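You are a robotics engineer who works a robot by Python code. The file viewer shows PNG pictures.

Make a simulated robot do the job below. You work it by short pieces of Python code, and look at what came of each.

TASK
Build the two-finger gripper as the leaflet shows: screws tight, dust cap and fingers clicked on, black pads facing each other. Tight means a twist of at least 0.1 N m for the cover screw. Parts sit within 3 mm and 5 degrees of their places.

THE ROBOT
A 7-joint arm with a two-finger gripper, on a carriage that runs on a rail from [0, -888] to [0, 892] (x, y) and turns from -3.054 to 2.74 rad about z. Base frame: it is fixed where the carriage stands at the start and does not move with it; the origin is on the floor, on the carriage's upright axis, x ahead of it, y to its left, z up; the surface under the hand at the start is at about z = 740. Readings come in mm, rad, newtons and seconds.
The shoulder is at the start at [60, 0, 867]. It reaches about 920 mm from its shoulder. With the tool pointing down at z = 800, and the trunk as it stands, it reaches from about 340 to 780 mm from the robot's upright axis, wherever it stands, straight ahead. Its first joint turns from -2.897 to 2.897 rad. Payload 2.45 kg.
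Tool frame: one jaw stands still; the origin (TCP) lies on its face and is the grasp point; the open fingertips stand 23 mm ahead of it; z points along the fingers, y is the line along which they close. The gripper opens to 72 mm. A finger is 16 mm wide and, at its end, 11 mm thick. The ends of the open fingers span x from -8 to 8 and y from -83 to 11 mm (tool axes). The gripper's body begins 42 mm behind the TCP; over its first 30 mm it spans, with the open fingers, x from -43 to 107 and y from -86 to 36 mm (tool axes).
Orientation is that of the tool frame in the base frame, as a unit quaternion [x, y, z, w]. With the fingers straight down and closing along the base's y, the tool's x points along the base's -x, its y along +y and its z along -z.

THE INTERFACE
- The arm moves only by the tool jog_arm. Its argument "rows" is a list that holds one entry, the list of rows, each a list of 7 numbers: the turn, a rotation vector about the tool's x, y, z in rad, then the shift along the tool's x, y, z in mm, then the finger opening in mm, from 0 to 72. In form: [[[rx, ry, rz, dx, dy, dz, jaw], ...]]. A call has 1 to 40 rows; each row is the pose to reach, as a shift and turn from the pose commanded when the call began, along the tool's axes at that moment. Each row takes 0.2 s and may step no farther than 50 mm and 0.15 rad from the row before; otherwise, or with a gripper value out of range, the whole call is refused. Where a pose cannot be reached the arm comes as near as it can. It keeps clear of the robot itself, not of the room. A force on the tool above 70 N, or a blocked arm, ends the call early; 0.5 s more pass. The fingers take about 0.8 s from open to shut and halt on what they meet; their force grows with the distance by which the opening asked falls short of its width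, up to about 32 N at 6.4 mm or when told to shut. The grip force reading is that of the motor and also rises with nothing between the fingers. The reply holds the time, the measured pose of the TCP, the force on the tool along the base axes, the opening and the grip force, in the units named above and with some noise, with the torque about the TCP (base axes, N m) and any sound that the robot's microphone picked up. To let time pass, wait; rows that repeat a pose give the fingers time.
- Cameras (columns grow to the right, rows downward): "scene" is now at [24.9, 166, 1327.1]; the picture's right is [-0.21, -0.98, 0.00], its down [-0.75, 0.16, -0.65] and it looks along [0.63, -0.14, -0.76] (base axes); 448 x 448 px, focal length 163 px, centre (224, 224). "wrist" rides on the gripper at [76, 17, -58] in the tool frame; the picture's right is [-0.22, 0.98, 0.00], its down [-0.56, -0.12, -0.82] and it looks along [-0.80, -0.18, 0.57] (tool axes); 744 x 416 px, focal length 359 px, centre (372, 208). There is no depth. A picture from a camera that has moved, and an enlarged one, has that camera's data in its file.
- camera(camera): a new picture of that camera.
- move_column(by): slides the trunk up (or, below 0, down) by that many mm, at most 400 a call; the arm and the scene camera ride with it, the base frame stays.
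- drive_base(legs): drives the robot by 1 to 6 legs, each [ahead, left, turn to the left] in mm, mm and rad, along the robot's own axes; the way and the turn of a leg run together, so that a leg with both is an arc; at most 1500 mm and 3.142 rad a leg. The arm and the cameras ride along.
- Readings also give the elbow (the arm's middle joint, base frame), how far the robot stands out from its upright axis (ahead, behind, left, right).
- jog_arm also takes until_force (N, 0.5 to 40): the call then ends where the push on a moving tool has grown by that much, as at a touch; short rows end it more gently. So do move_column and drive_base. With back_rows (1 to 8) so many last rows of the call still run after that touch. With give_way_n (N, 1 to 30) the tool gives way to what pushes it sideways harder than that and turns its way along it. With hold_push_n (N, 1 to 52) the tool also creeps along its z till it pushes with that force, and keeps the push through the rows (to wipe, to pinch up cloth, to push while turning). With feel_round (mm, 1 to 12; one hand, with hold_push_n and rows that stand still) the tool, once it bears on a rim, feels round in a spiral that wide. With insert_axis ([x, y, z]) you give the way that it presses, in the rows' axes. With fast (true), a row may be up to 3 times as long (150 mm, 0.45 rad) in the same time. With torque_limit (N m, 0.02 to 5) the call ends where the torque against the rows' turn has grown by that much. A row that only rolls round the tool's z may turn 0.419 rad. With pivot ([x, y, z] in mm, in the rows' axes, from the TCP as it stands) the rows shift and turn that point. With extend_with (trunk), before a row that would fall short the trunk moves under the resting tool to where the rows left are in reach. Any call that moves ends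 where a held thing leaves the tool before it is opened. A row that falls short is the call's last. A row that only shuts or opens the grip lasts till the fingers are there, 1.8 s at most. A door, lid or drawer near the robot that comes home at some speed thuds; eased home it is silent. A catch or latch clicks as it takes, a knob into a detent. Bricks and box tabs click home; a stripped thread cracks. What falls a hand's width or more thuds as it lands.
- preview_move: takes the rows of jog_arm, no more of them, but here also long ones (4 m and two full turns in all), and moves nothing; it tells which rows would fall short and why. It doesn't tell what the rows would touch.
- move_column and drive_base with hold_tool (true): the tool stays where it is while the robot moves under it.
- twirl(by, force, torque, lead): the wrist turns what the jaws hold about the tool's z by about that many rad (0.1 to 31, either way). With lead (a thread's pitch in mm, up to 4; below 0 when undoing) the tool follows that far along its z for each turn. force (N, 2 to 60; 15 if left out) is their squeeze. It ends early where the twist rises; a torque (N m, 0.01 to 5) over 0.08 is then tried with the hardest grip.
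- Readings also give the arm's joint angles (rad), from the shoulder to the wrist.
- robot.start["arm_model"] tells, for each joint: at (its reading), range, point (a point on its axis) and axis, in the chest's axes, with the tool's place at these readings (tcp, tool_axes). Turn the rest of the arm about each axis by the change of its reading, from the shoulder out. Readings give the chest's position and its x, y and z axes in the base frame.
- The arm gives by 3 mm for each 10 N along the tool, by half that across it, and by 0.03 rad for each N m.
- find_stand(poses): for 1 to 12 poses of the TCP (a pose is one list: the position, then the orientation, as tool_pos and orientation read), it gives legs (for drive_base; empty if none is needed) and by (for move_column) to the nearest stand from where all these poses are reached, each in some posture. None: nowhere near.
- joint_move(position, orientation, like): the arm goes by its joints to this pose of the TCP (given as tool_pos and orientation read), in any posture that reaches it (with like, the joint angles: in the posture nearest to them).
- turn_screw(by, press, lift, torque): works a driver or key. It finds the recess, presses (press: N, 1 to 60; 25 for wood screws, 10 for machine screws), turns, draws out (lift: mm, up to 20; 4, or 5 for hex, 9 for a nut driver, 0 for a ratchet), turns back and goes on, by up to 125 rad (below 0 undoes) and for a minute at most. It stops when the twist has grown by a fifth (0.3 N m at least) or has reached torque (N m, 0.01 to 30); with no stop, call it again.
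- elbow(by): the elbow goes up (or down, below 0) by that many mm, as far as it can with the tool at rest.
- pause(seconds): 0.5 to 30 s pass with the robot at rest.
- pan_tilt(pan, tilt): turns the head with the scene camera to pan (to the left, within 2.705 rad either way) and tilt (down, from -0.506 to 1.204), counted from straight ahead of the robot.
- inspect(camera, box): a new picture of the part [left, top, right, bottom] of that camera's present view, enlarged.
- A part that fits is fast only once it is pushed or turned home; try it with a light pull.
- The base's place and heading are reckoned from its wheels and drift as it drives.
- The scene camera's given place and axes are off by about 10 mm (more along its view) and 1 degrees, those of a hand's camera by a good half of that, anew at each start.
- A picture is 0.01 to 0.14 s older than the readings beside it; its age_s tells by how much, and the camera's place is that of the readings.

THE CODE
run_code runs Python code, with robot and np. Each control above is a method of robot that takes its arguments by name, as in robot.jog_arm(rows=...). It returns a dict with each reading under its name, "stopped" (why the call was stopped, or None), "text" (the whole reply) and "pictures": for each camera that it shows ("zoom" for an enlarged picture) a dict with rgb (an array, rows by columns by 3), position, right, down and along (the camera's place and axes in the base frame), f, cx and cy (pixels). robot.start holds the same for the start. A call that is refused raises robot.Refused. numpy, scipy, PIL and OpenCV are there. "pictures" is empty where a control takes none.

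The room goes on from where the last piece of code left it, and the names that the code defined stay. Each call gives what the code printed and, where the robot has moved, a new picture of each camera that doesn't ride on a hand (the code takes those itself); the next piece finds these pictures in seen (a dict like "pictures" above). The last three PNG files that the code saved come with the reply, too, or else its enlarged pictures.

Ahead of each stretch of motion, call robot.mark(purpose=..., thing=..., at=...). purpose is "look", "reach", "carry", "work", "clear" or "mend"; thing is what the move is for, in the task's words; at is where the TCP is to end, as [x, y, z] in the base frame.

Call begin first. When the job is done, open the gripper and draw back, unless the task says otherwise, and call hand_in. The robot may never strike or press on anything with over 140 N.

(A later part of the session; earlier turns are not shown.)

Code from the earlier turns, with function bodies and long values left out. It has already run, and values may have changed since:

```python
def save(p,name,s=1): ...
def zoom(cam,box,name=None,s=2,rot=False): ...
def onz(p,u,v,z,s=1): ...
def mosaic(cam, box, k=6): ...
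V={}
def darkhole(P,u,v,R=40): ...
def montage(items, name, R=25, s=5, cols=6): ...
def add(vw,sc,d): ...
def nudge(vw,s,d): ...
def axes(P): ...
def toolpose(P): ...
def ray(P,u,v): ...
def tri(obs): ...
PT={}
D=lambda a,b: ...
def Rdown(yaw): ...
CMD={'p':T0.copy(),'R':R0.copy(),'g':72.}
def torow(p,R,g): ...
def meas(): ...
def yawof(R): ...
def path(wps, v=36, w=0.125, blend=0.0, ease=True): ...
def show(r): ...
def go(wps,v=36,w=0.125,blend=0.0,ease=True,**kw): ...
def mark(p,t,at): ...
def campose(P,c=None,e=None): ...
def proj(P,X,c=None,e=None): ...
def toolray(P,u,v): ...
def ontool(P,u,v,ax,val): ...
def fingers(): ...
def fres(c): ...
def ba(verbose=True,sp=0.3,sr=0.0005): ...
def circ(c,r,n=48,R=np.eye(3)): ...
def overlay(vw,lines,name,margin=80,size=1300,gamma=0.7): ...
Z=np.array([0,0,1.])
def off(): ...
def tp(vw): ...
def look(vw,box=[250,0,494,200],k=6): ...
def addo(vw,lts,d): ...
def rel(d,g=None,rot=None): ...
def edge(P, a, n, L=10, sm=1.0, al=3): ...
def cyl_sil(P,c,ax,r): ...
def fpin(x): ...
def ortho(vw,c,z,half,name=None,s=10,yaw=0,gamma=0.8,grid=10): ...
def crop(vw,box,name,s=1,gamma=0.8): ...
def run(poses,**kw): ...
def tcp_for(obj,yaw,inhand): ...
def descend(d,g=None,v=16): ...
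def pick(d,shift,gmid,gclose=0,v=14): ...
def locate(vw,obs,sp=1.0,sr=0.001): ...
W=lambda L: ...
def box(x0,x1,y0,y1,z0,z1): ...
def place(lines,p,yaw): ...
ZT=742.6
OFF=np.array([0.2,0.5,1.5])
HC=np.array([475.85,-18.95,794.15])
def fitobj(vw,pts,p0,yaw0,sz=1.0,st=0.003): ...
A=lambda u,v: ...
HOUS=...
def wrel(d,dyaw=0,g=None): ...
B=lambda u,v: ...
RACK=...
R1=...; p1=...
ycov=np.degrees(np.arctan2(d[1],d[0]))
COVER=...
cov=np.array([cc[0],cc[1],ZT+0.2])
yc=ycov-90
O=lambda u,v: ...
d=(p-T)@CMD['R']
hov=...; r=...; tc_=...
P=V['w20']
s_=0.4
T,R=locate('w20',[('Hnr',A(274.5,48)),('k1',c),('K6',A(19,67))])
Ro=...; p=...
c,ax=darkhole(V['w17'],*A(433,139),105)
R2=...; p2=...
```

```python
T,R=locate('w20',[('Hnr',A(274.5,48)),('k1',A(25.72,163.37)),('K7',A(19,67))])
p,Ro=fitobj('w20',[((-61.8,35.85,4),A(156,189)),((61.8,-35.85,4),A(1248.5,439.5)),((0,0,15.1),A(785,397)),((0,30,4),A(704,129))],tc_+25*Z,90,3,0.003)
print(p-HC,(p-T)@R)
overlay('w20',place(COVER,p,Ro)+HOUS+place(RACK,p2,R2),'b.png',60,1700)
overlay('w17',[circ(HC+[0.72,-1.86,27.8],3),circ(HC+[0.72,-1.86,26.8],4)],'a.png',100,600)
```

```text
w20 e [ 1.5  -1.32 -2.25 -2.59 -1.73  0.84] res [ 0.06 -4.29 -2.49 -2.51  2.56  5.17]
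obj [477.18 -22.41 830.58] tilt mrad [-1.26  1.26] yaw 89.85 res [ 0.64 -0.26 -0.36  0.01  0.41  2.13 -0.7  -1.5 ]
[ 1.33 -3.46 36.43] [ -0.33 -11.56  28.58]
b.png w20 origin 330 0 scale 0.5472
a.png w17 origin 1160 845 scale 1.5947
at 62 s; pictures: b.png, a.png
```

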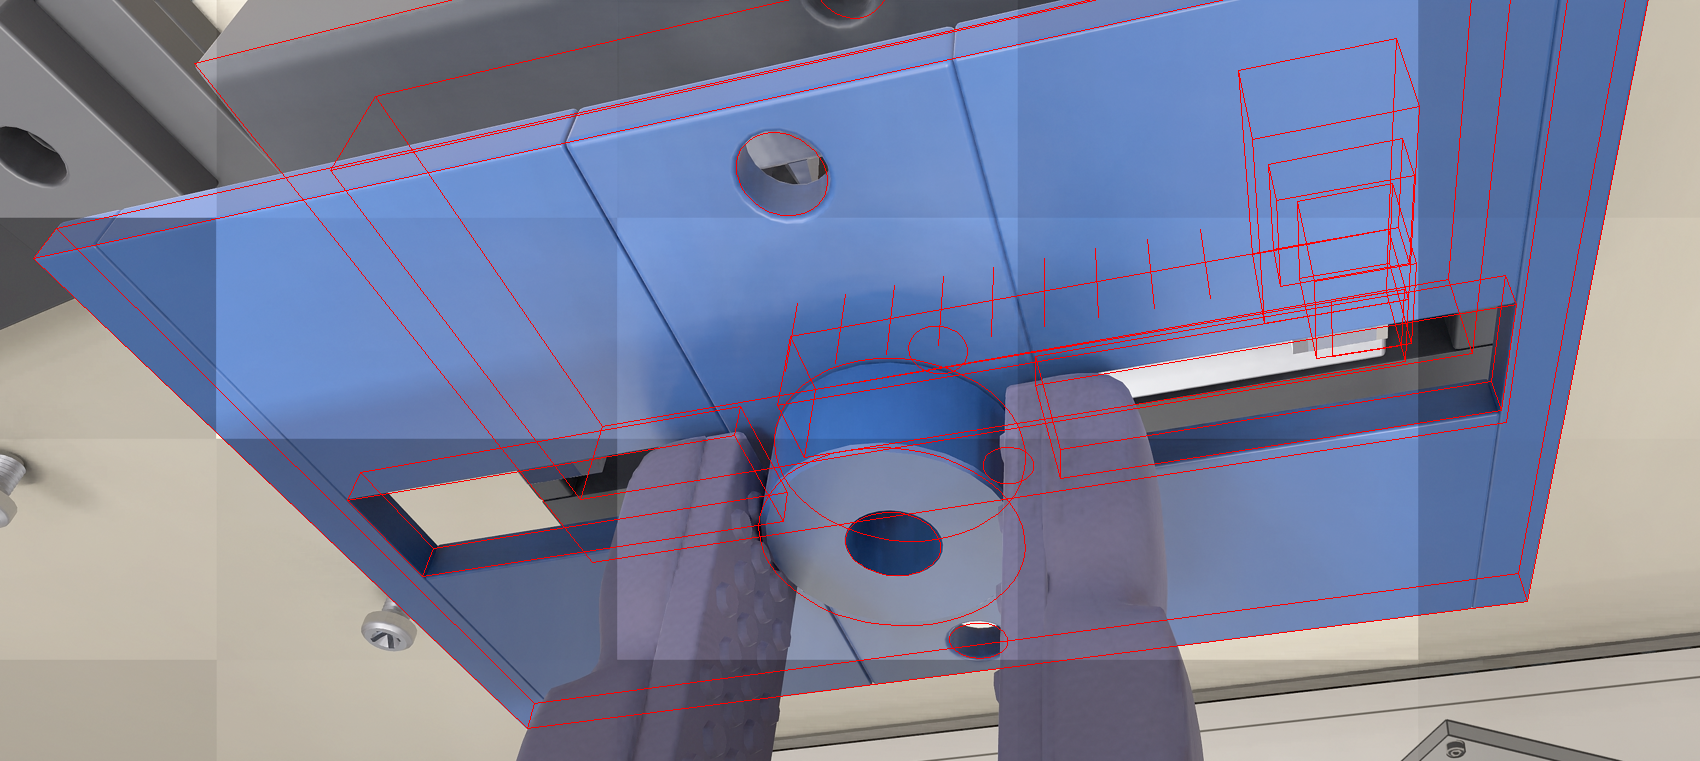

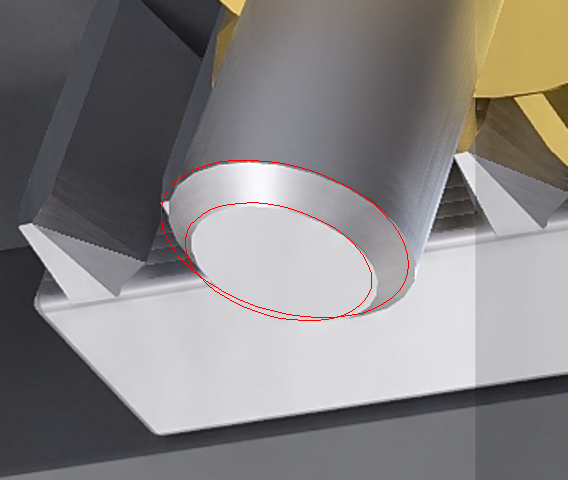

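```python
O=lambda u,v:(330+u/0.5472,v/0.5472)
T,R=locate('w20',[('Hnr',A(274.5,48)),(HC+[23.9,56.8,13.8],O(1455,349)),(p2+R2@[-8,23.5,13],O(1387,355)),(HC+[23.9,-61.7,13.8],O(541,501))])
p,Ro=fitobj('w20',[((-61.8,35.85,4),A(156,189)),((61.8,-35.85,4),A(1248.5,439.5)),((0,0,15.1),A(785,397)),((0,30,4),A(704,129))],tc_+25*Z,90,3,0.003)
print(p-HC,(p-T)@R)
print(onz(V['w20'],*A(25.72,163.37),PT['k1'][2])-PT['k1'],onz(V['w20'],*A(19,67),PT['K7'][2])-PT['K7'])
overlay('w20',place(COVER,p,Ro)+HOUS+place(RACK,p2,R2),'b.png',60,1700)
```

```text
w20 e [ 0.96  0.13  0.03  0.56 -0.07 -0.39] res [-0.96 -0.58 -1.74 -1.86  1.19  3.11  1.55 -0.41]
obj [476.49 -20.8  832.63] tilt mrad [0.27 0.88] yaw 89.77 res [ 0.46  0.24 -0.75  0.02  0.58  2.05 -0.4  -1.94]
[ 0.64 -1.85 38.48] [ -0.36 -11.57  28.58]
[-0.2  -0.03  0.  ] [-0.85  0.26  0.  ]
b.png w20 origin 330 0 scale 0.5475
at 62 s; pictures: b.png
```

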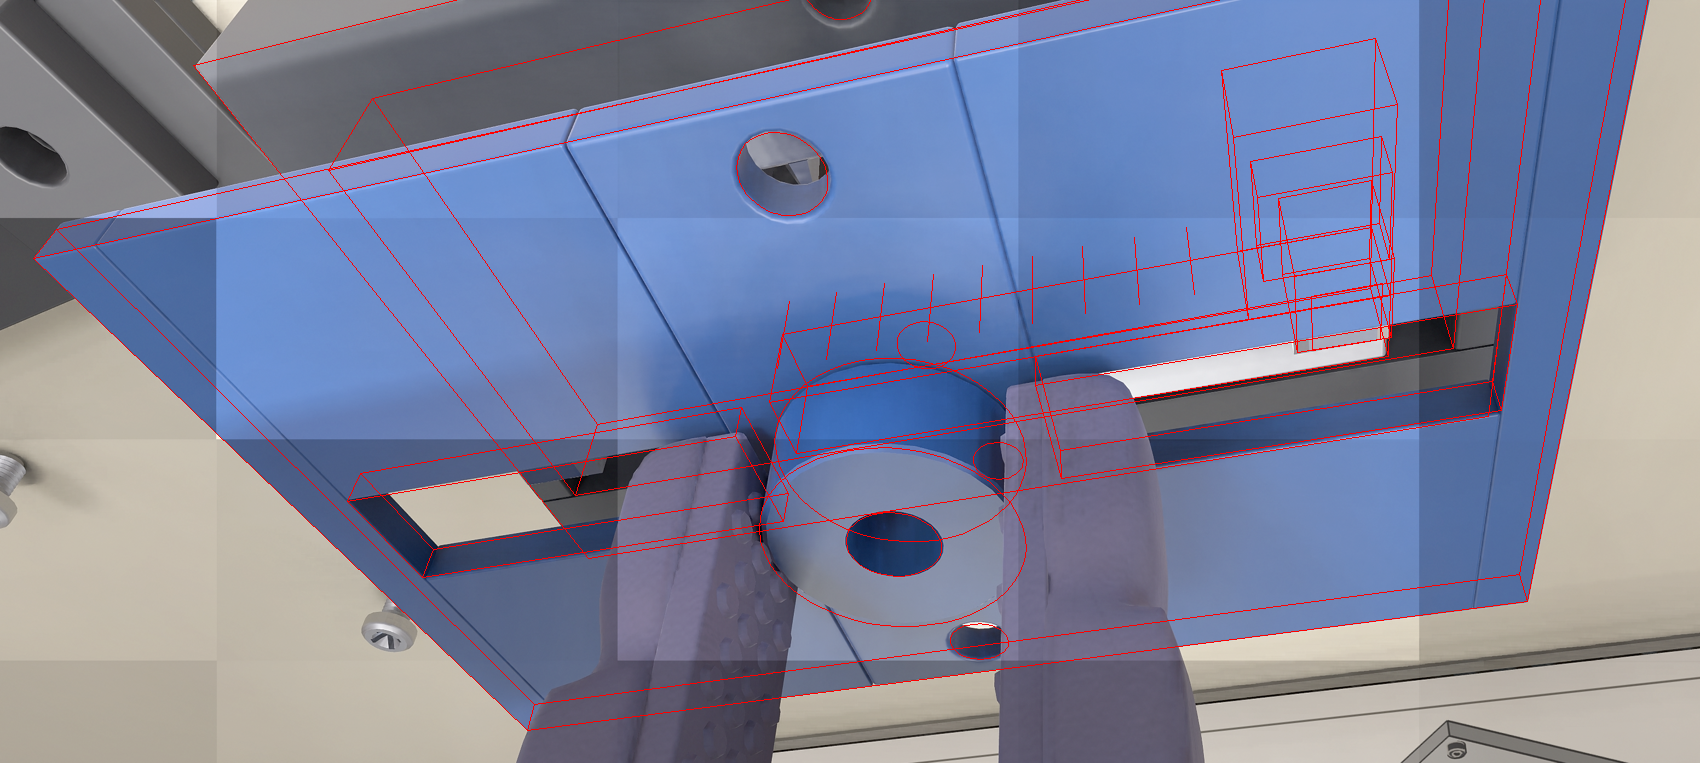

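```python
zs=[2,5,8,10.5,12.5,14.5,17,19.5,21.7,23.5,25,26.2,27.2]
r=run([wrel([np.interp(z,[0,5,13,20],[0,-0.2,-0.2,-0.64]),np.interp(z,[0,5,13,20],[0,0.5,0.6,1.85]),-z],0.2) for z in zs],until_force=5)
look('w21',[0,0,744,270]); save(V['w21'],'a.png',0.4)
```

```text
t=63.9 stop=stopped in row 5: the force on the tool changed by as much as was asked; the commanded pose now lies on the row's line, as far along as the tool got meas=[476.56  -6.5  851.21] yaw=-0.03 tilt=[2.86 0.69] cmd=[475.01  -6.7  833.25] rd=[473.2, -5.5, 849.5] F=[0.1, -0.3, 1.0] M=[-0.01, 0.02, -0.01] gap=23.2 gf=31.5
    ["joints allow a turn about the tool's z of: [5.585, -3.491]", "stopped in row 5: the force on the tool changed by as much as was asked; the commanded pose now lies on the row's line, as far along as the tool got"]
   CMD-> [475.45  -7.98 849.69] 0.2
at 64 s; pictures: scene, a.png
```

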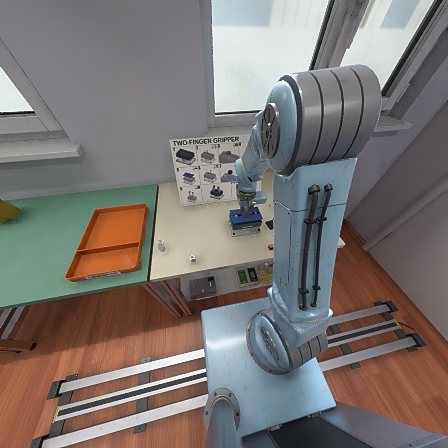

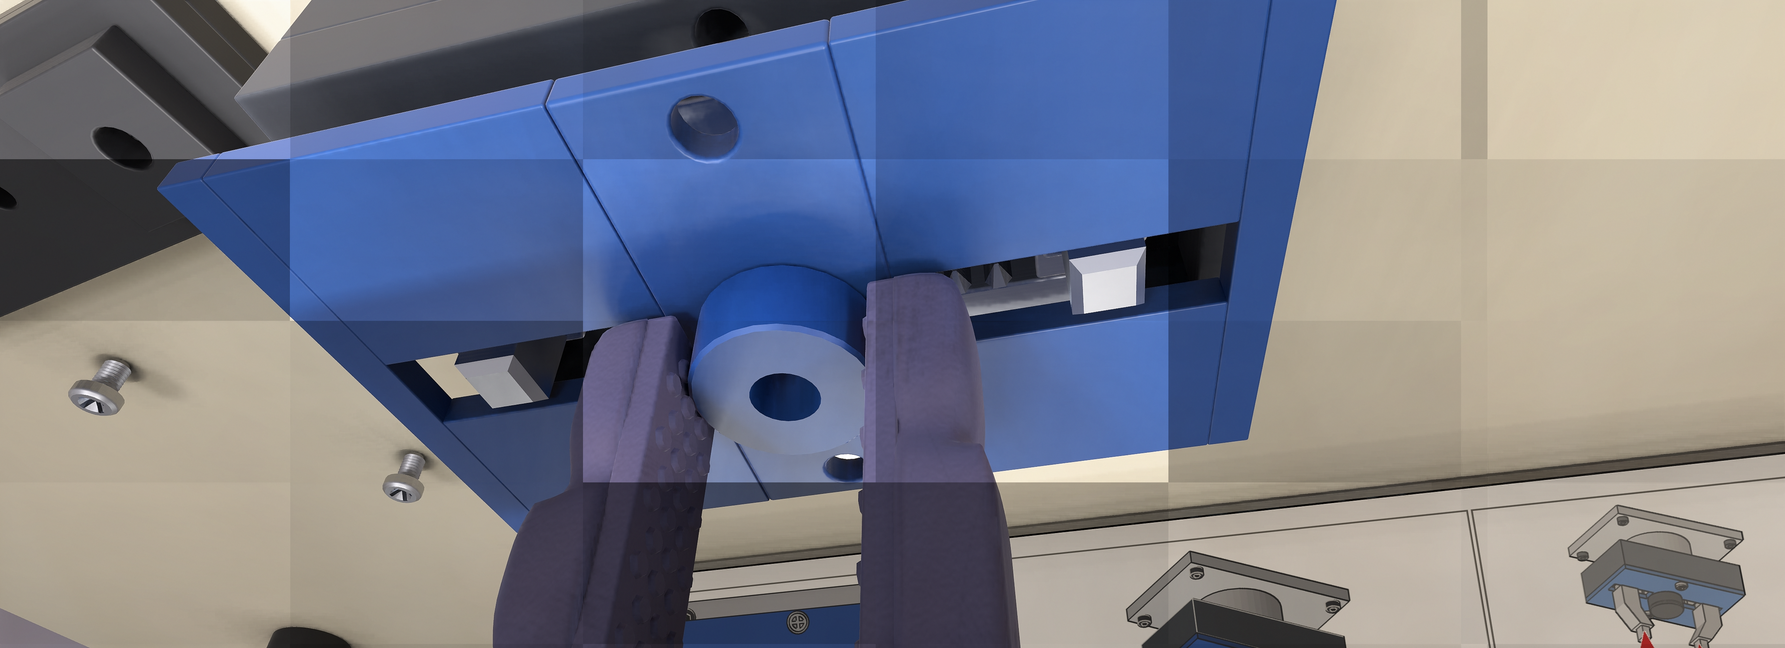

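```python
P=V['w21']
T,R=locate('w21',[('Hnr',A(235,99)),('hn',A(720.5,30.5)),(p2+R2@[0,0,33.4],A(1110,291.5)),(p1+R1@[0,0,33.4],A(497,389.5))])
p,Ro=fitobj('w21',[((-61.8,35.85,4),A(156,189)),((61.8,-35.85,4),A(1248.5,439.5)),((0,0,15.1),A(785,397)),((0,30,4),A(704,129))],tc_+15*Z,90,3,0.003)
print(p-HC,(p-T)@R)
overlay('w21',place(COVER,p,Ro)[:2]+HOUS[6:]+place(RACK[18:25],p2,R2)+place(RACK[18:25],p1,R1),'b.png',60,1700)
V['s21']=mosaic('scene',[205,180,280,255],6); save(V['s21'],'a.png',2.5)
```

```text
w21 e [-0.83 -0.38  0.32 -0.98  2.02 -2.16] res [-7.58 -3.34  0.14 15.79  1.68 -4.29  8.22 -6.56]
obj [475.91 -18.68 822.82] tilt mrad [-1.58  1.69] yaw 89.61 res [ 0.74 -0.15 -0.4   0.22  0.35  2.09 -0.72 -1.75]
[ 0.06  0.27 28.67] [ -0.34 -11.57  28.57]
b.png w21 origin 330 0 scale 0.5473
at 64 s; pictures: b.png, a.png
```

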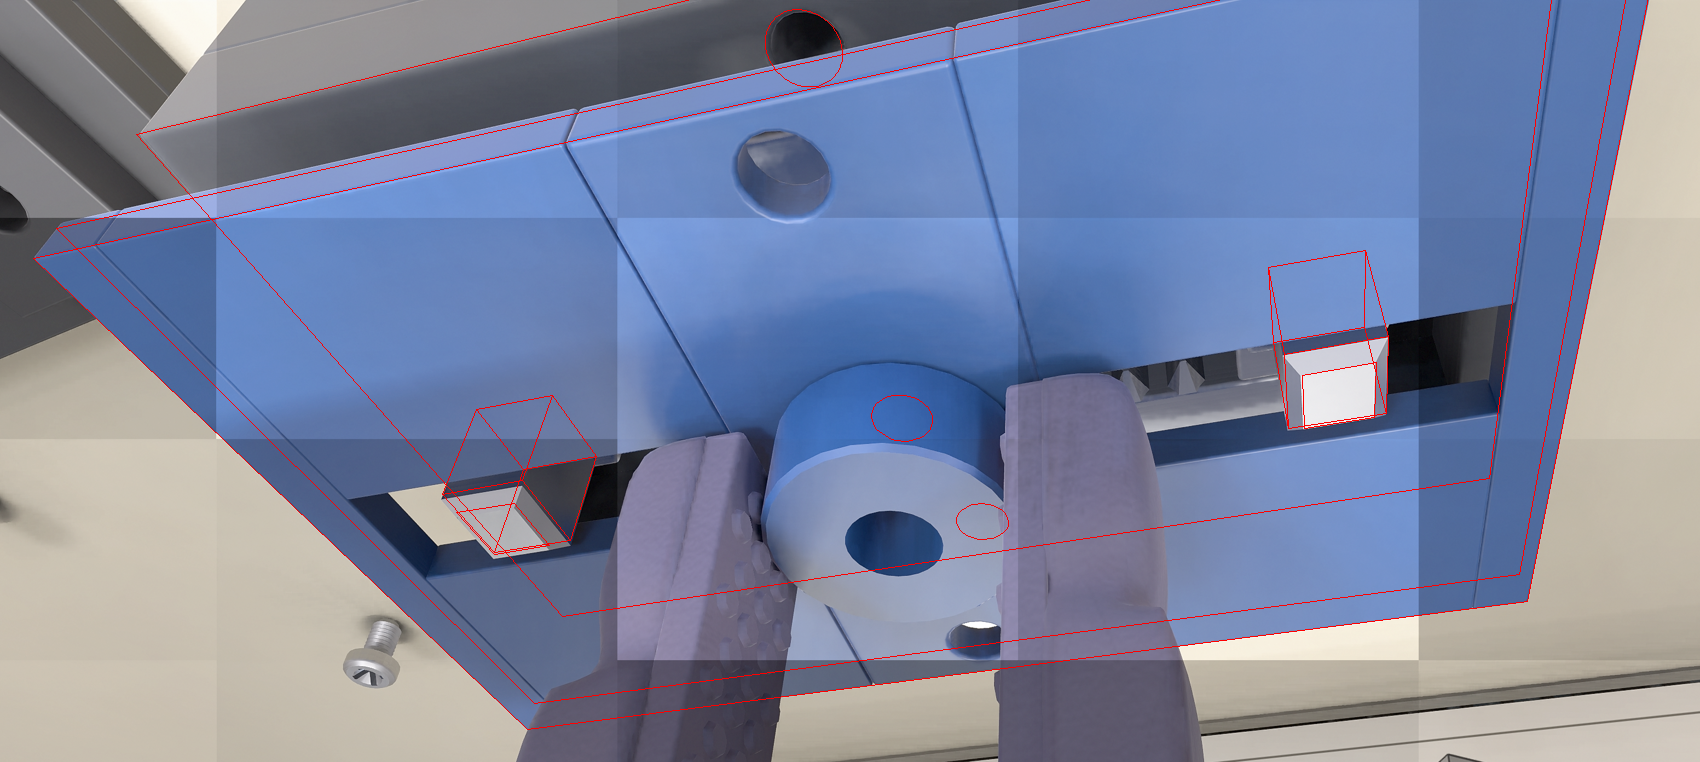

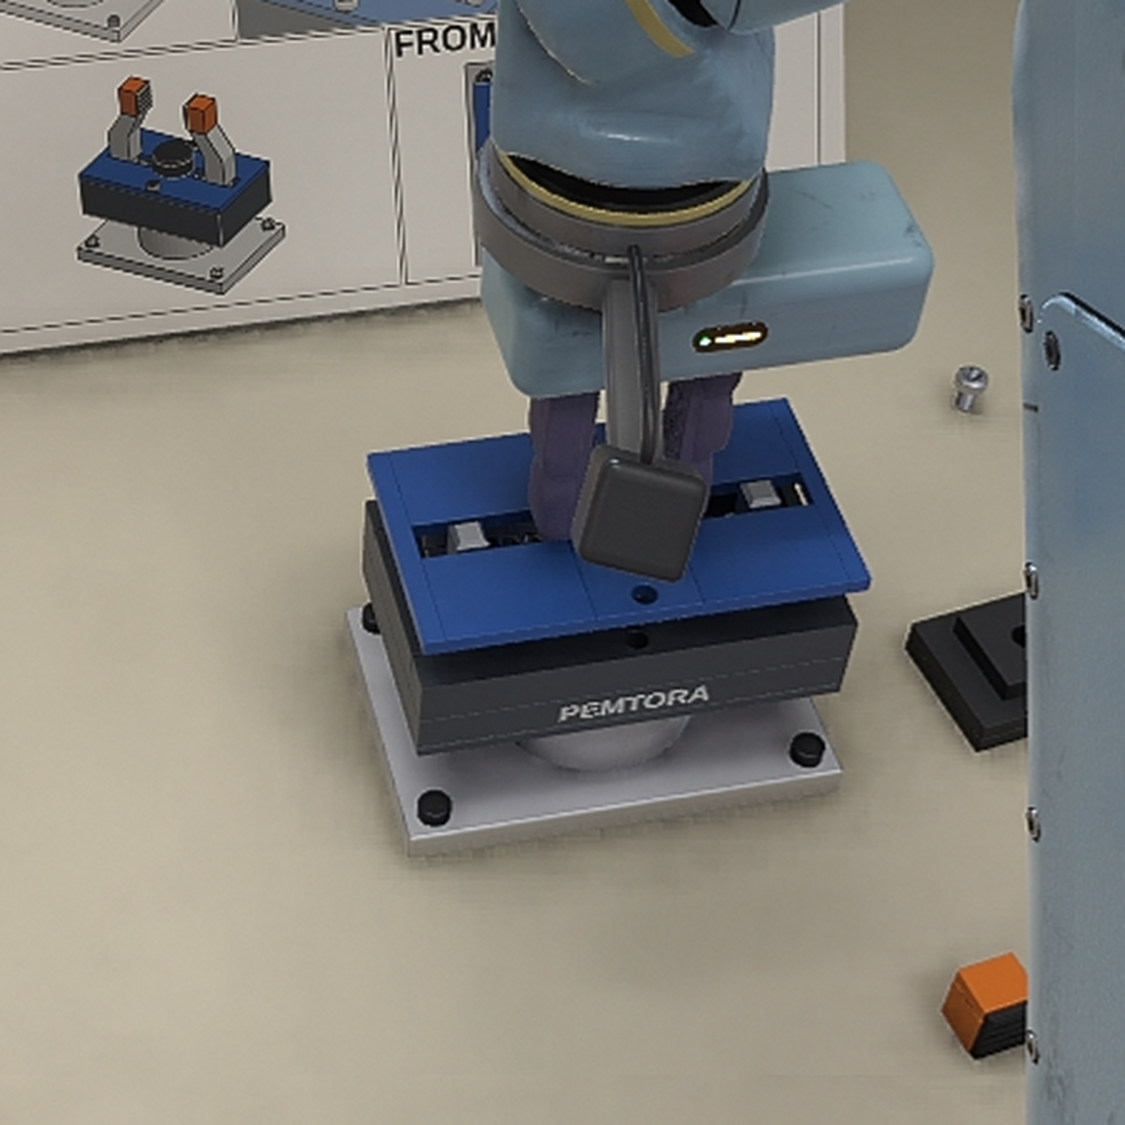

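```python
zs=[1,2.5,4.5,7,9.5,12,14,15.5,16.7,17.7]
r=run([wrel([0.15,-1.0,0.5]),wrel([0.3,-1.8,0])]+[wrel([np.interp(z,[3.5,11],[0.3,-0.2]),np.interp(z,[3.5,11],[-1.8,0]),-z],0.2) for z in zs],until_force=6)
look('w22',[0,0,744,270]); save(V['w22'],'a.png',0.4)
```

```text
t=66.7 stop=stopped in row 12: the force on the tool changed by as much as was asked; the commanded pose now lies on the row's line, as far along as the tool got meas=[475.92  -7.22 837.59] yaw=0.39 tilt=[1.75 2.92] cmd=[475.25  -7.98 831.99] rd=[474.2, -6.5, 836.8] F=[-0.1, -0.5, -0.6] M=[-0.01, 0.01, 0.01] gap=23.2 gf=32.2
    ["joints allow a turn about the tool's z of: [5.585, -3.491]", "stopped in row 12: the force on the tool changed by as much as was asked; the commanded pose now lies on the row's line, as far along as the tool got"]
   CMD-> [475.25  -7.98 836.09] 0.4
at 67 s; pictures: scene, a.png
```

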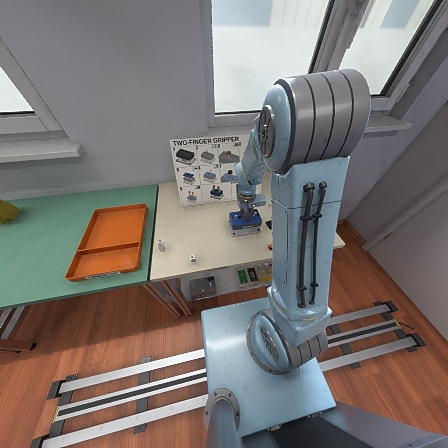

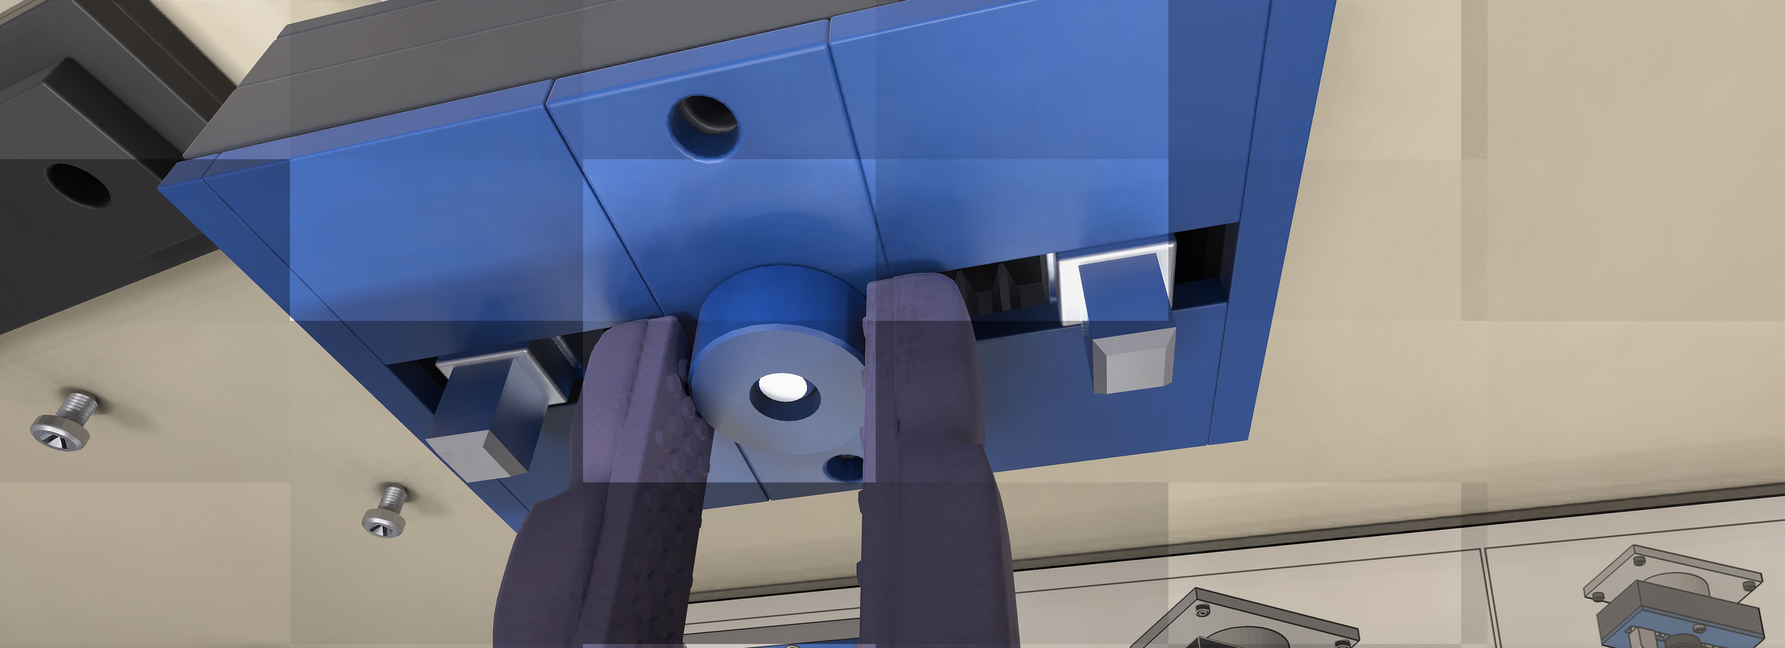

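```python
P=V['w22']
T,R=locate('w22',[('Hnr',A(182,157.5)),(p2+R2@[0,0,33.4],A(1135.5,370)),(p1+R1@[0,0,33.4],A(474,462.5))])
p,Ro=fitobj('w22',[((-61.8,35.85,4),A(156.5,189)),((61.8,-35.85,4),A(1248.5,440)),((0,0,15.1),A(785,397)),((0,30,4),A(704,129))],tc_,90,3,0.003)
print(p-HC,(p-T)@R)
overlay('w22',place([circ([0,30,4],3.5),circ([0,30,0],3.5)],p,Ro)+[circ(HC+[-30,0,13.8],3.25)],'b.png',40,900)
crop('w22',[2030,1110,2180,1230],'c.png',6,0.5)
V['s22']=mosaic('scene',[205,180,280,255],6); overlay('s22',place([COVER[1],circ([0,30,4],3.5)],HC+13.8*Z,90),'a.png',15,1300)
```

```text
w22 e [-0.28 -0.63  0.23 -0.23  0.77 -0.34] res [-2.37 -0.31 -1.76  1.41  4.36 -0.71]
obj [476.07 -19.39 809.14] tilt mrad [0.83 0.19] yaw 90.12 res [ 0.36  0.04 -0.73 -0.47  0.49  2.23 -0.25 -1.61]
[ 0.22 -0.44 14.99] [ -0.39 -11.58  28.59]
b.png w22 origin 1633 130 scale 2.3529
a.png s22 origin 131 158 scale 5.7018
at 67 s; pictures: b.png, c.png, a.png
```

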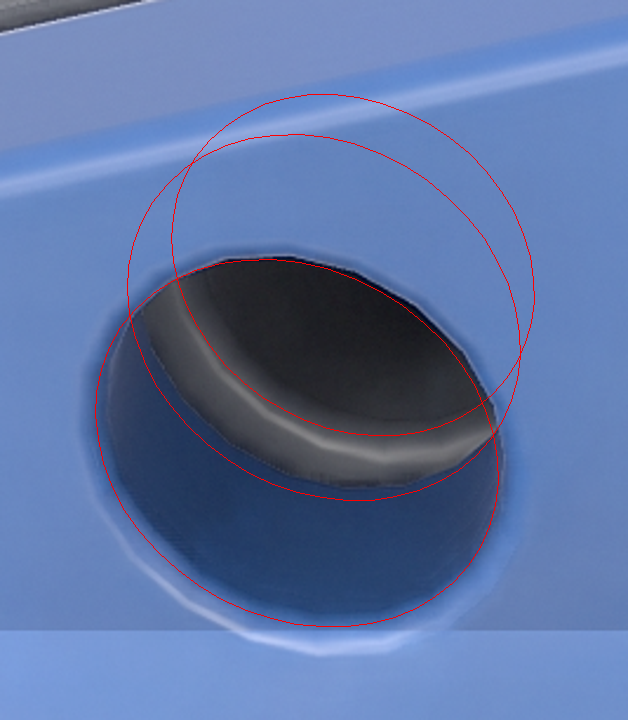

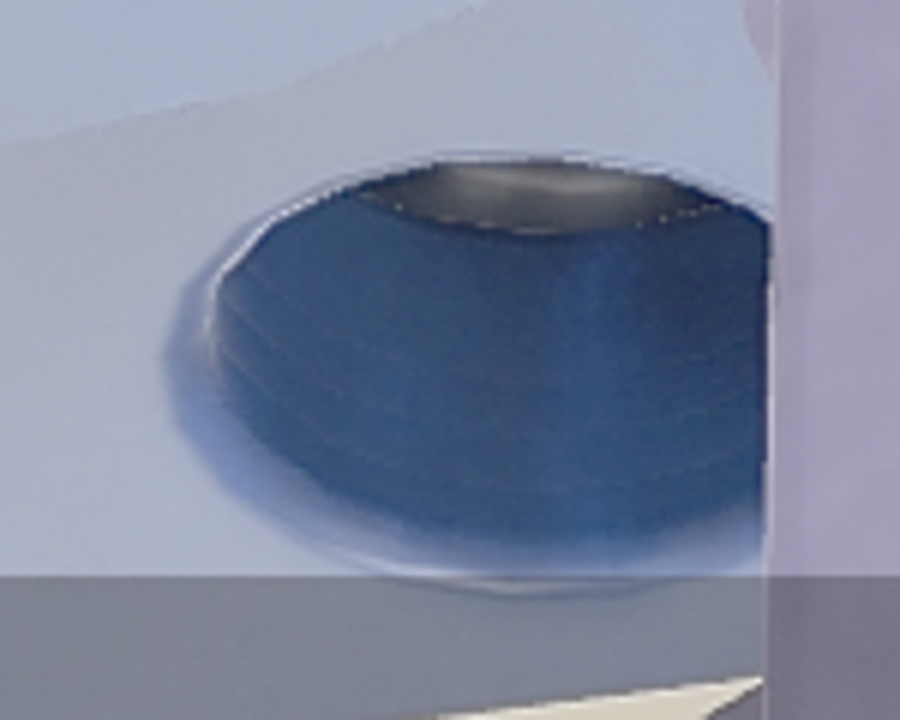

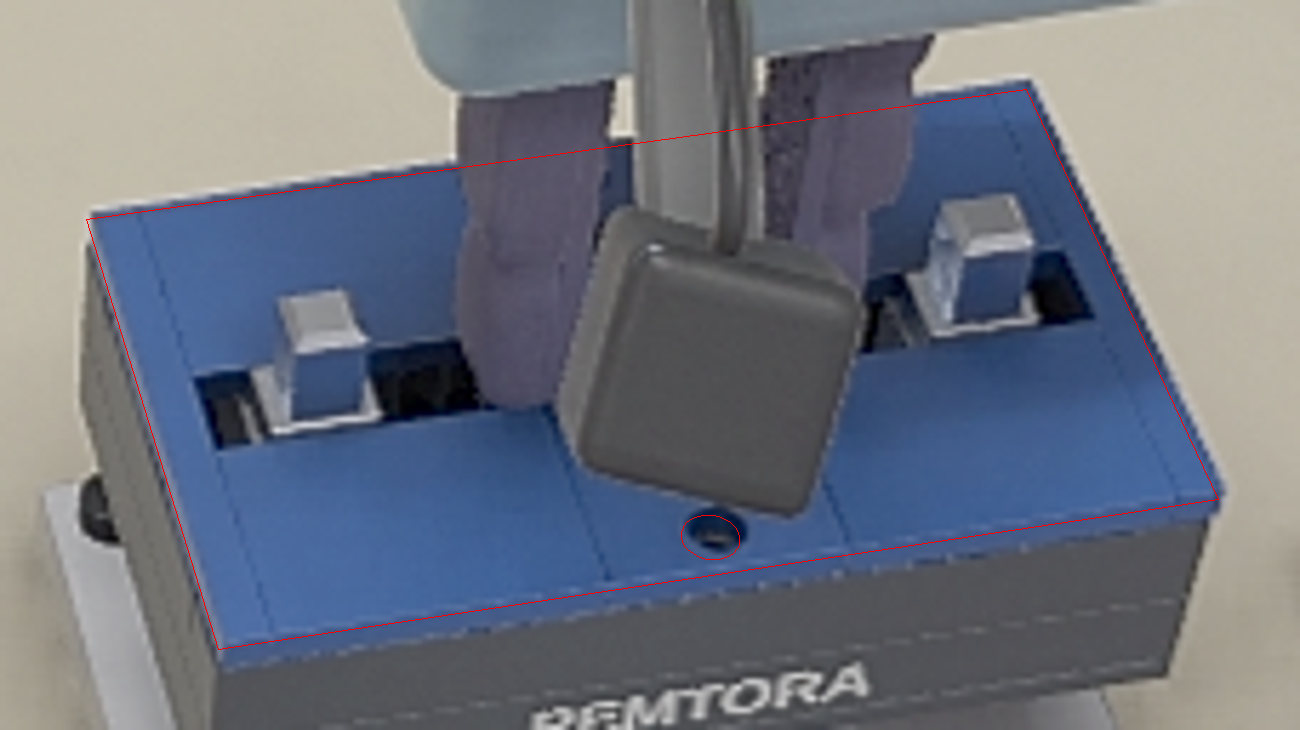

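```python
r=run([wrel([-0.2,0.4,-0.6]),wrel([-0.2,0.4,-2.0])])
look('w23',[0,0,744,270]); save(V['w23'],'a.png',0.4)
S1=tri([('w4',(154/.5,582/.5)),('w12',(274/.45,516/.45)),('w16',(350/.45,557/.45)),('w22',(382/.4,529/.4)),('w1',(689/.4,402/.4)),('w0',(466/.6,407/.6))])
S2=tri([('w20',(113/.4,377/.4)),('w22',(56/.4,441/.4)),('w1',(507/.4,292/.4)),('w0',(254/.6,312/.6))])
print(S1,S2)
SCREW=[circ([0,0,0],3),circ([0,0,12],5.5),circ([0,0,15],5.5),circ([0,0,16.5],4)]
overlay('w22',place(SCREW,[S2[0],S2[1],ZT],0),'b.png',30,700); overlay('w1',place(SCREW,[S2[0],S2[1],ZT],0),'c.png',20,700)
```

```text
t=67.2 stop=None meas=[474.92  -6.74 837.3 ] yaw=0.48 tilt=[1.41 0.3 ] cmd=[475.05  -7.58 834.09] rd=[473.8, -6.7, 836.3] F=[-2.1, 0.5, 5.5] M=[-0.11, 0.0, -0.07] gap=23.2 gf=32.0
    ["joints allow a turn about the tool's z of: [5.585, -3.491]"]
[ 578.4  -180.84  756.36] [ 524.8  -233.92  756.56]
b.png w22 origin 36 956 scale 2.4889
c.png w1 origin 1200 619 scale 3.4356
at 67 s; pictures: scene, a.png, b.png, c.png
```

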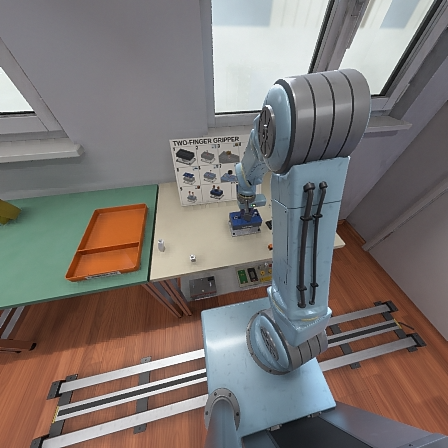

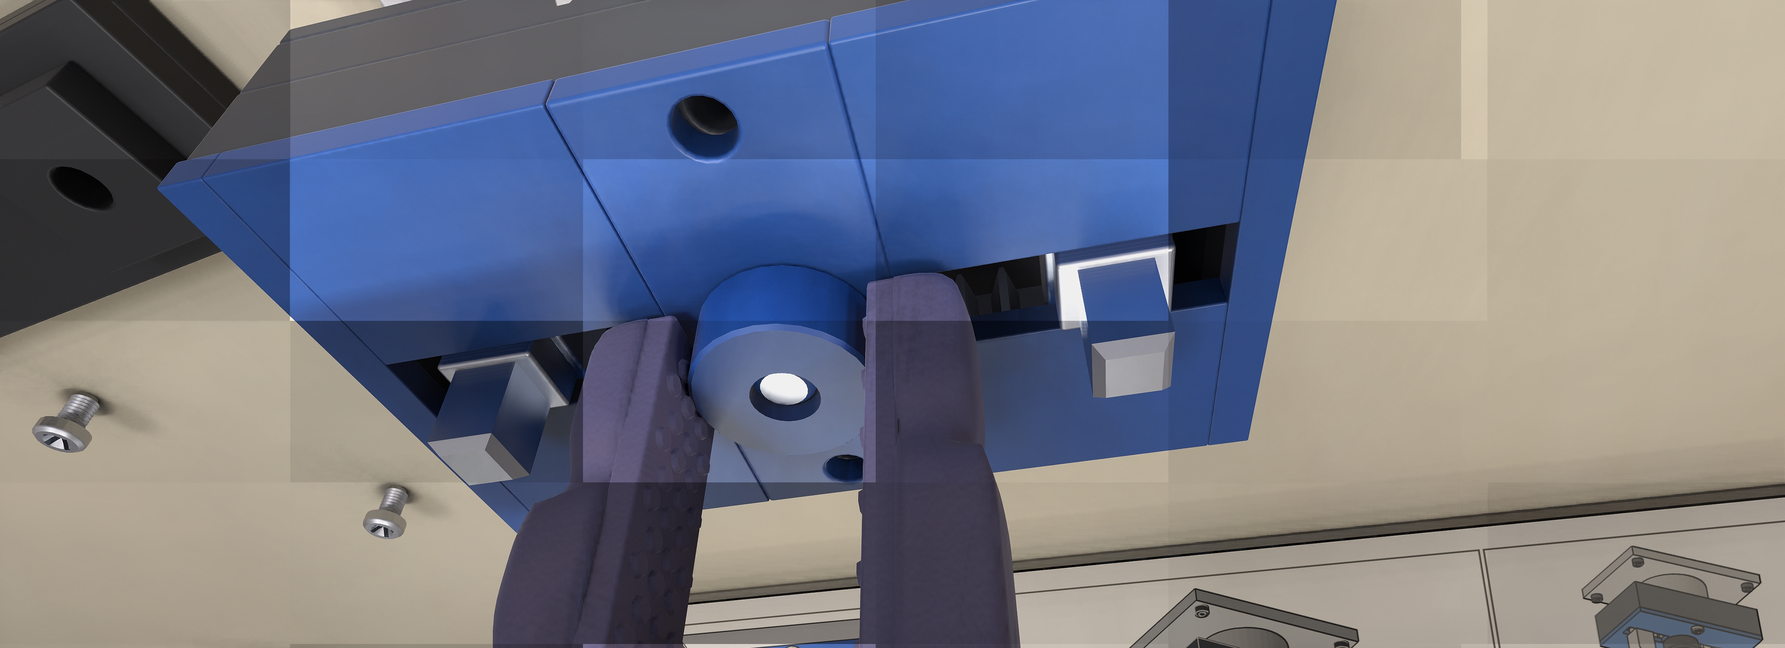

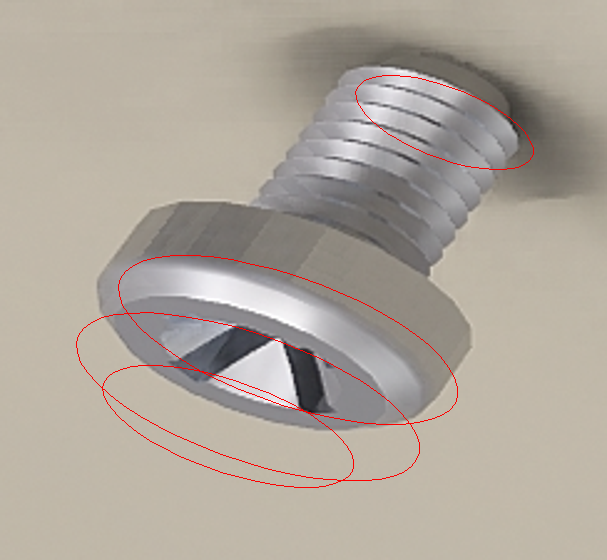

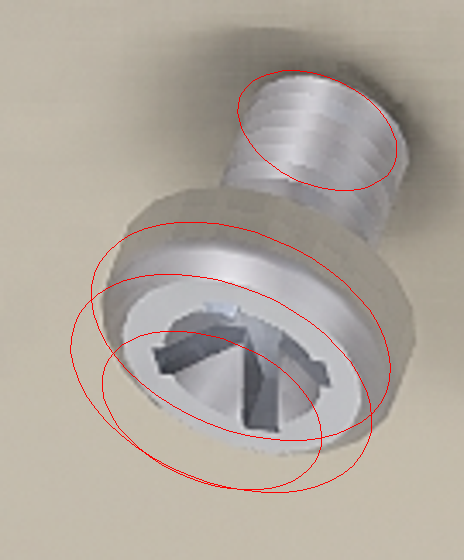

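```python
for uv in [(1500,57),(1516,78),(1532,115),(1550,190),(1562,290)]: print(ontool(V['w0f'],*uv,0,0),ontool(V['w0f'],*uv,0,4))
SCREW=[circ([0,0,0],2.5),circ([0,0,1],3),circ([0,0,10],5.75),circ([0,0,13],5.75),circ([0,0,14.3],4.5)]
mark('clear','cover',CMD['p']+30*Z)
run([rel([0,0,-1],28),rel([0,1.2,-2],30),rel([0,2.5,-8],30),rel([0,2.5,-21],30),rel([-2,-3,-31],28)])
sc=np.array([S2[0],S2[1],ZT]); ys=43
mark('reach','cover screw',tcp_for(sc,ys,[0,-5.5,31.8]))
hov=tcp_for(sc,ys,[0,-9,50])
r=go([([505,-150,850],30,24),(hov+[-2,8,22]-OFF,ys,22),(hov-OFF,ys,21,16)],blend=0.9)
look('w24',[250,0,494,200])
lts=overlay('w24',place(SCREW,sc,0),'b.png',120,1100)
```

```text
[ 0.    9.7  30.73] [ 4.   10.15 25.99]
[ 0.   10.84 28.  ] [ 4.   11.24 23.41]
[ 0.   11.86 23.61] [ 4.   12.2  19.24]
[ 0.   12.75 15.54] [ 4.   13.04 11.6 ]
[ 0.   13.    5.97] [ 4.   13.29  2.54]
t=68.7 stop=None meas=[478.2   -8.95 865.62] yaw=0.46 tilt=[-0.48  2.58] cmd=[477.07 -10.56 865.09] rd=[476.1, -9.0, 865.8] F=[0.6, -0.4, 0.9] M=[-0.02, -0.01, 0.01] gap=27.4 gf=0.1
    ["joints allow a turn about the tool's z of: [5.585, -3.491]"]
t=71.2 stop=None meas=[ 517.82 -226.46  791.03] yaw=43.07 tilt=[-0.08  1.02] cmd=[ 518.47 -227.83  791.1 ] rd=[516.0, -226.3, 790.5] F=[0.5, 0.7, 0.4] M=[0.0, -0.03, 0.02] gap=21.0 gf=0.2
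    ["joints allow a turn about the tool's z of: [6.283, -2.094]"]
b.png w24 origin 286 385 scale 1.7495
at 71 s; pictures: scene, b.png
```

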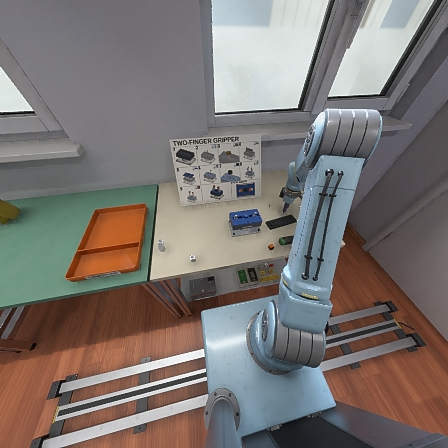

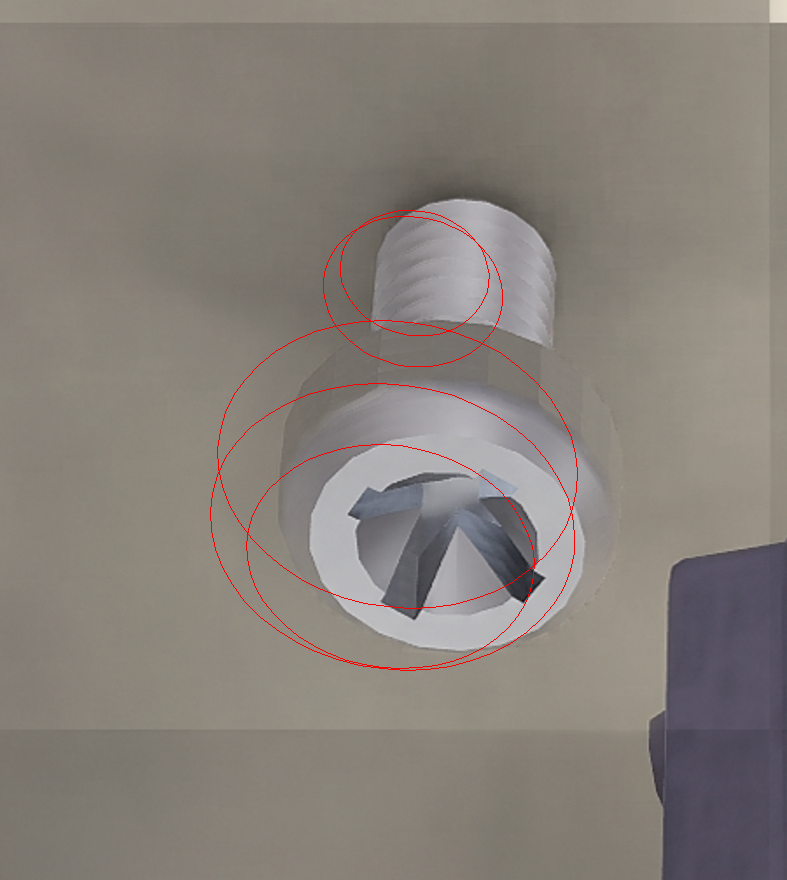

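```python
SCREW=[circ([0,0,0],2.5),circ([0,0,0.6],3),circ([0,0,10],5.4),circ([0,0,13],5.4),circ([0,0,14.2],4.25)]
def O(u,v): return (lts[0]+u/lts[2],lts[1]+v/lts[2])
T,R=tp('w24'); sc=onz(V['w24'],*O(447,543),ZT+14.2)-14.2*Z; d=(sc-T)@CMD['R']; print(sc,d)
overlay('w24',place(SCREW,sc,0),'a.png',60,800)
r=run(descend([d[0],d[1]+7.2,d[2]-32.2],v=9))
look('w25',[250,0,494,200]); T,R=tp('w25'); print((sc-T)@R)
lts=overlay('w25',place(SCREW,sc,0),'b.png',160,1100)
```

```text
[ 523.37 -232.67  742.6 ] [ 0.18 -8.32 48.43]
a.png w24 origin 384 435 scale 1.6842
t=72.2 stop=None meas=[ 519.64 -227.34  775.35] yaw=42.92 tilt=[0.19 0.86] cmd=[ 519.1  -228.78  774.87] rd=[517.8, -228.1, 774.2] F=[-0.2, 0.1, 0.2] M=[0.02, 0.0, 0.06] gap=21.0 gf=0.0
    ["joints allow a turn about the tool's z of: [6.283, -2.094]"]
[ 0.92 -6.46 32.74]
b.png w25 origin 292 500 scale 1.4545
at 72 s; pictures: scene, a.png, b.png
```

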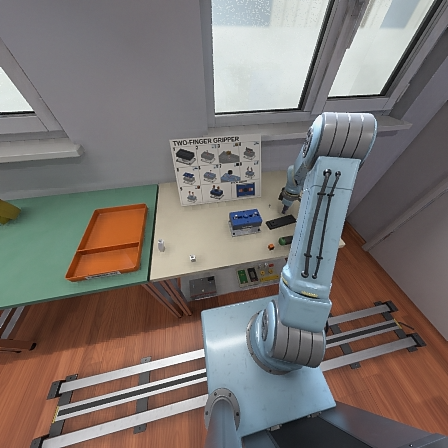

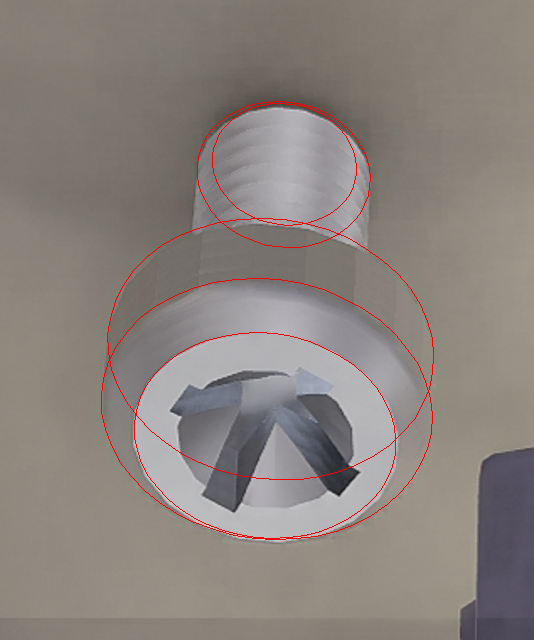

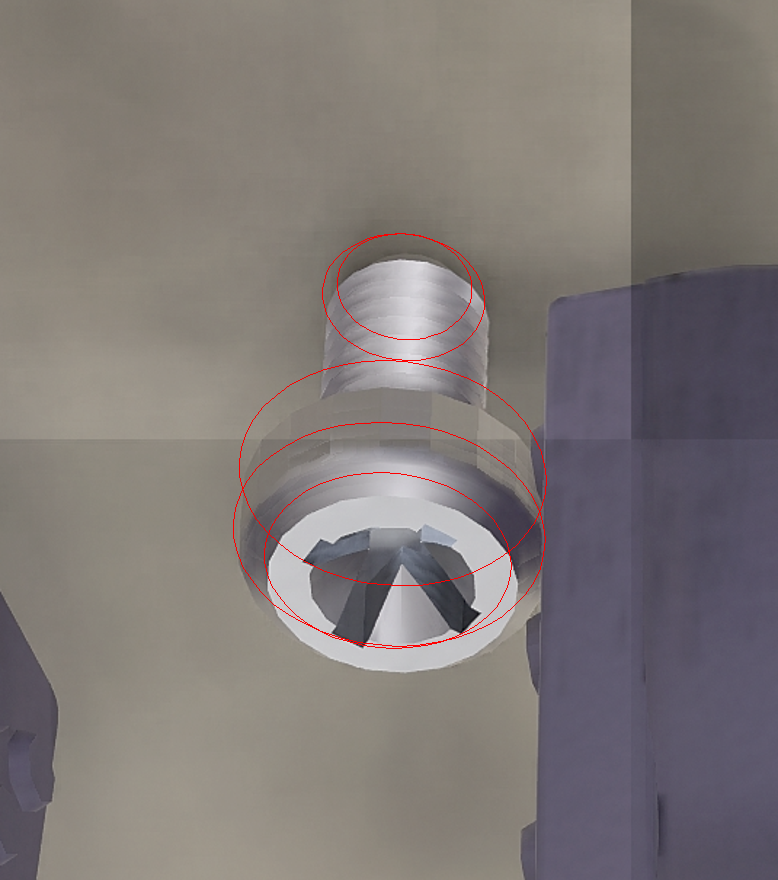

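```python
q=ontool(V['w25'],*O(393,583.5),2,32.0-14.2); print(q)
sh=[q[0],q[1]+5.3,0.2]
r=run([rel(sh,15),rel(sh,0)])
look('w26',[300,60,424,200]); save(V['w26'],'a.png',1.2)
```

```text
[ 0.67 -6.31 17.8 ]
t=72.9 stop=None meas=[ 518.92 -228.53  775.88] yaw=43.00 tilt=[-1.02  1.22] cmd=[ 519.3  -229.97  774.67] rd=[518.8, -230.4, 774.0] F=[-0.2, -0.1, 0.3] M=[-0.04, 0.01, -0.01] gap=9.6 gf=32.2
    ["joints allow a turn about the tool's z of: [6.283, -2.094]"]
at 73 s; pictures: scene, a.png
```

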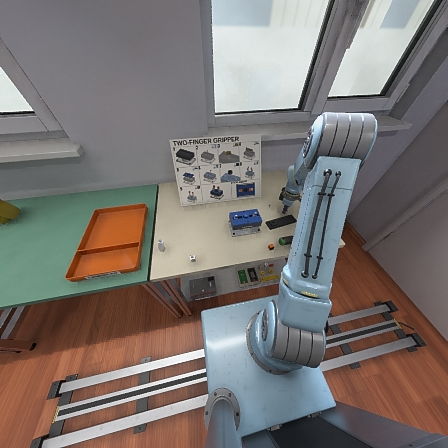

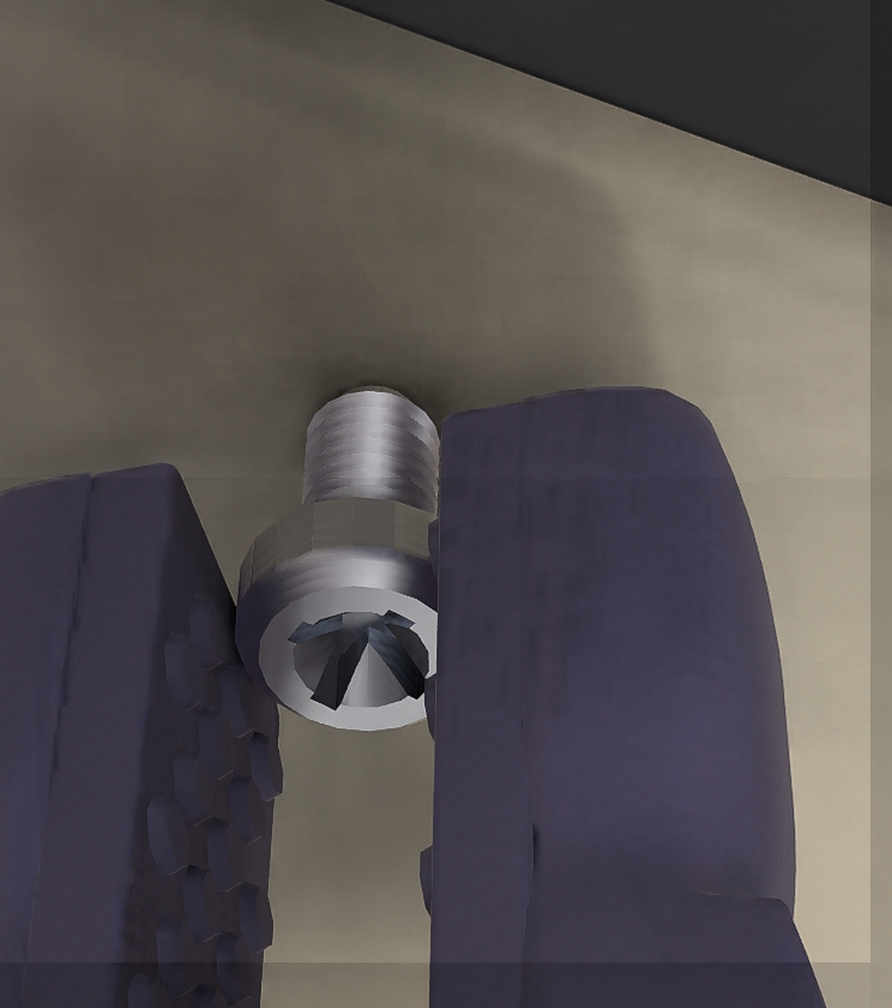

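```python
q=ontool(V['w26'],361/1.2,658/1.2,2,17.8); print(q)
HN=HC+[-30,0,17.8]; HF=HC+[30,0,17.8]
mark('carry','cover screw',tcp_for(HN-4*Z,ys,[0,-4.6,32]))
hov=tcp_for(HN+9*Z,ys,[0,-4.6,32]); p0=CMD['p'].copy()
r=go([(p0+25*Z,None,None,20),(p0+[-25,60,92],None,None),(hov+[0,-10,22]-OFF,None,None),(hov-OFF,None,None,14)],blend=0.8)
look('w27',[130,0,620,270]); save(V['w27'],'a.png',0.5)
```

```text
[-0.24 -4.56 17.8 ]
t=75.7 stop=None meas=[442.03 -15.14 850.96] yaw=42.97 tilt=[-1.15  3.36] cmd=[442.51 -16.09 851.45] rd=[439.8, -15.5, 848.8] F=[-0.3, 0.4, -0.1] M=[-0.02, -0.04, 0.0] gap=9.6 gf=31.7
    ["joints allow a turn about the tool's z of: [6.283, -2.793]"]
at 76 s; pictures: scene, a.png
```

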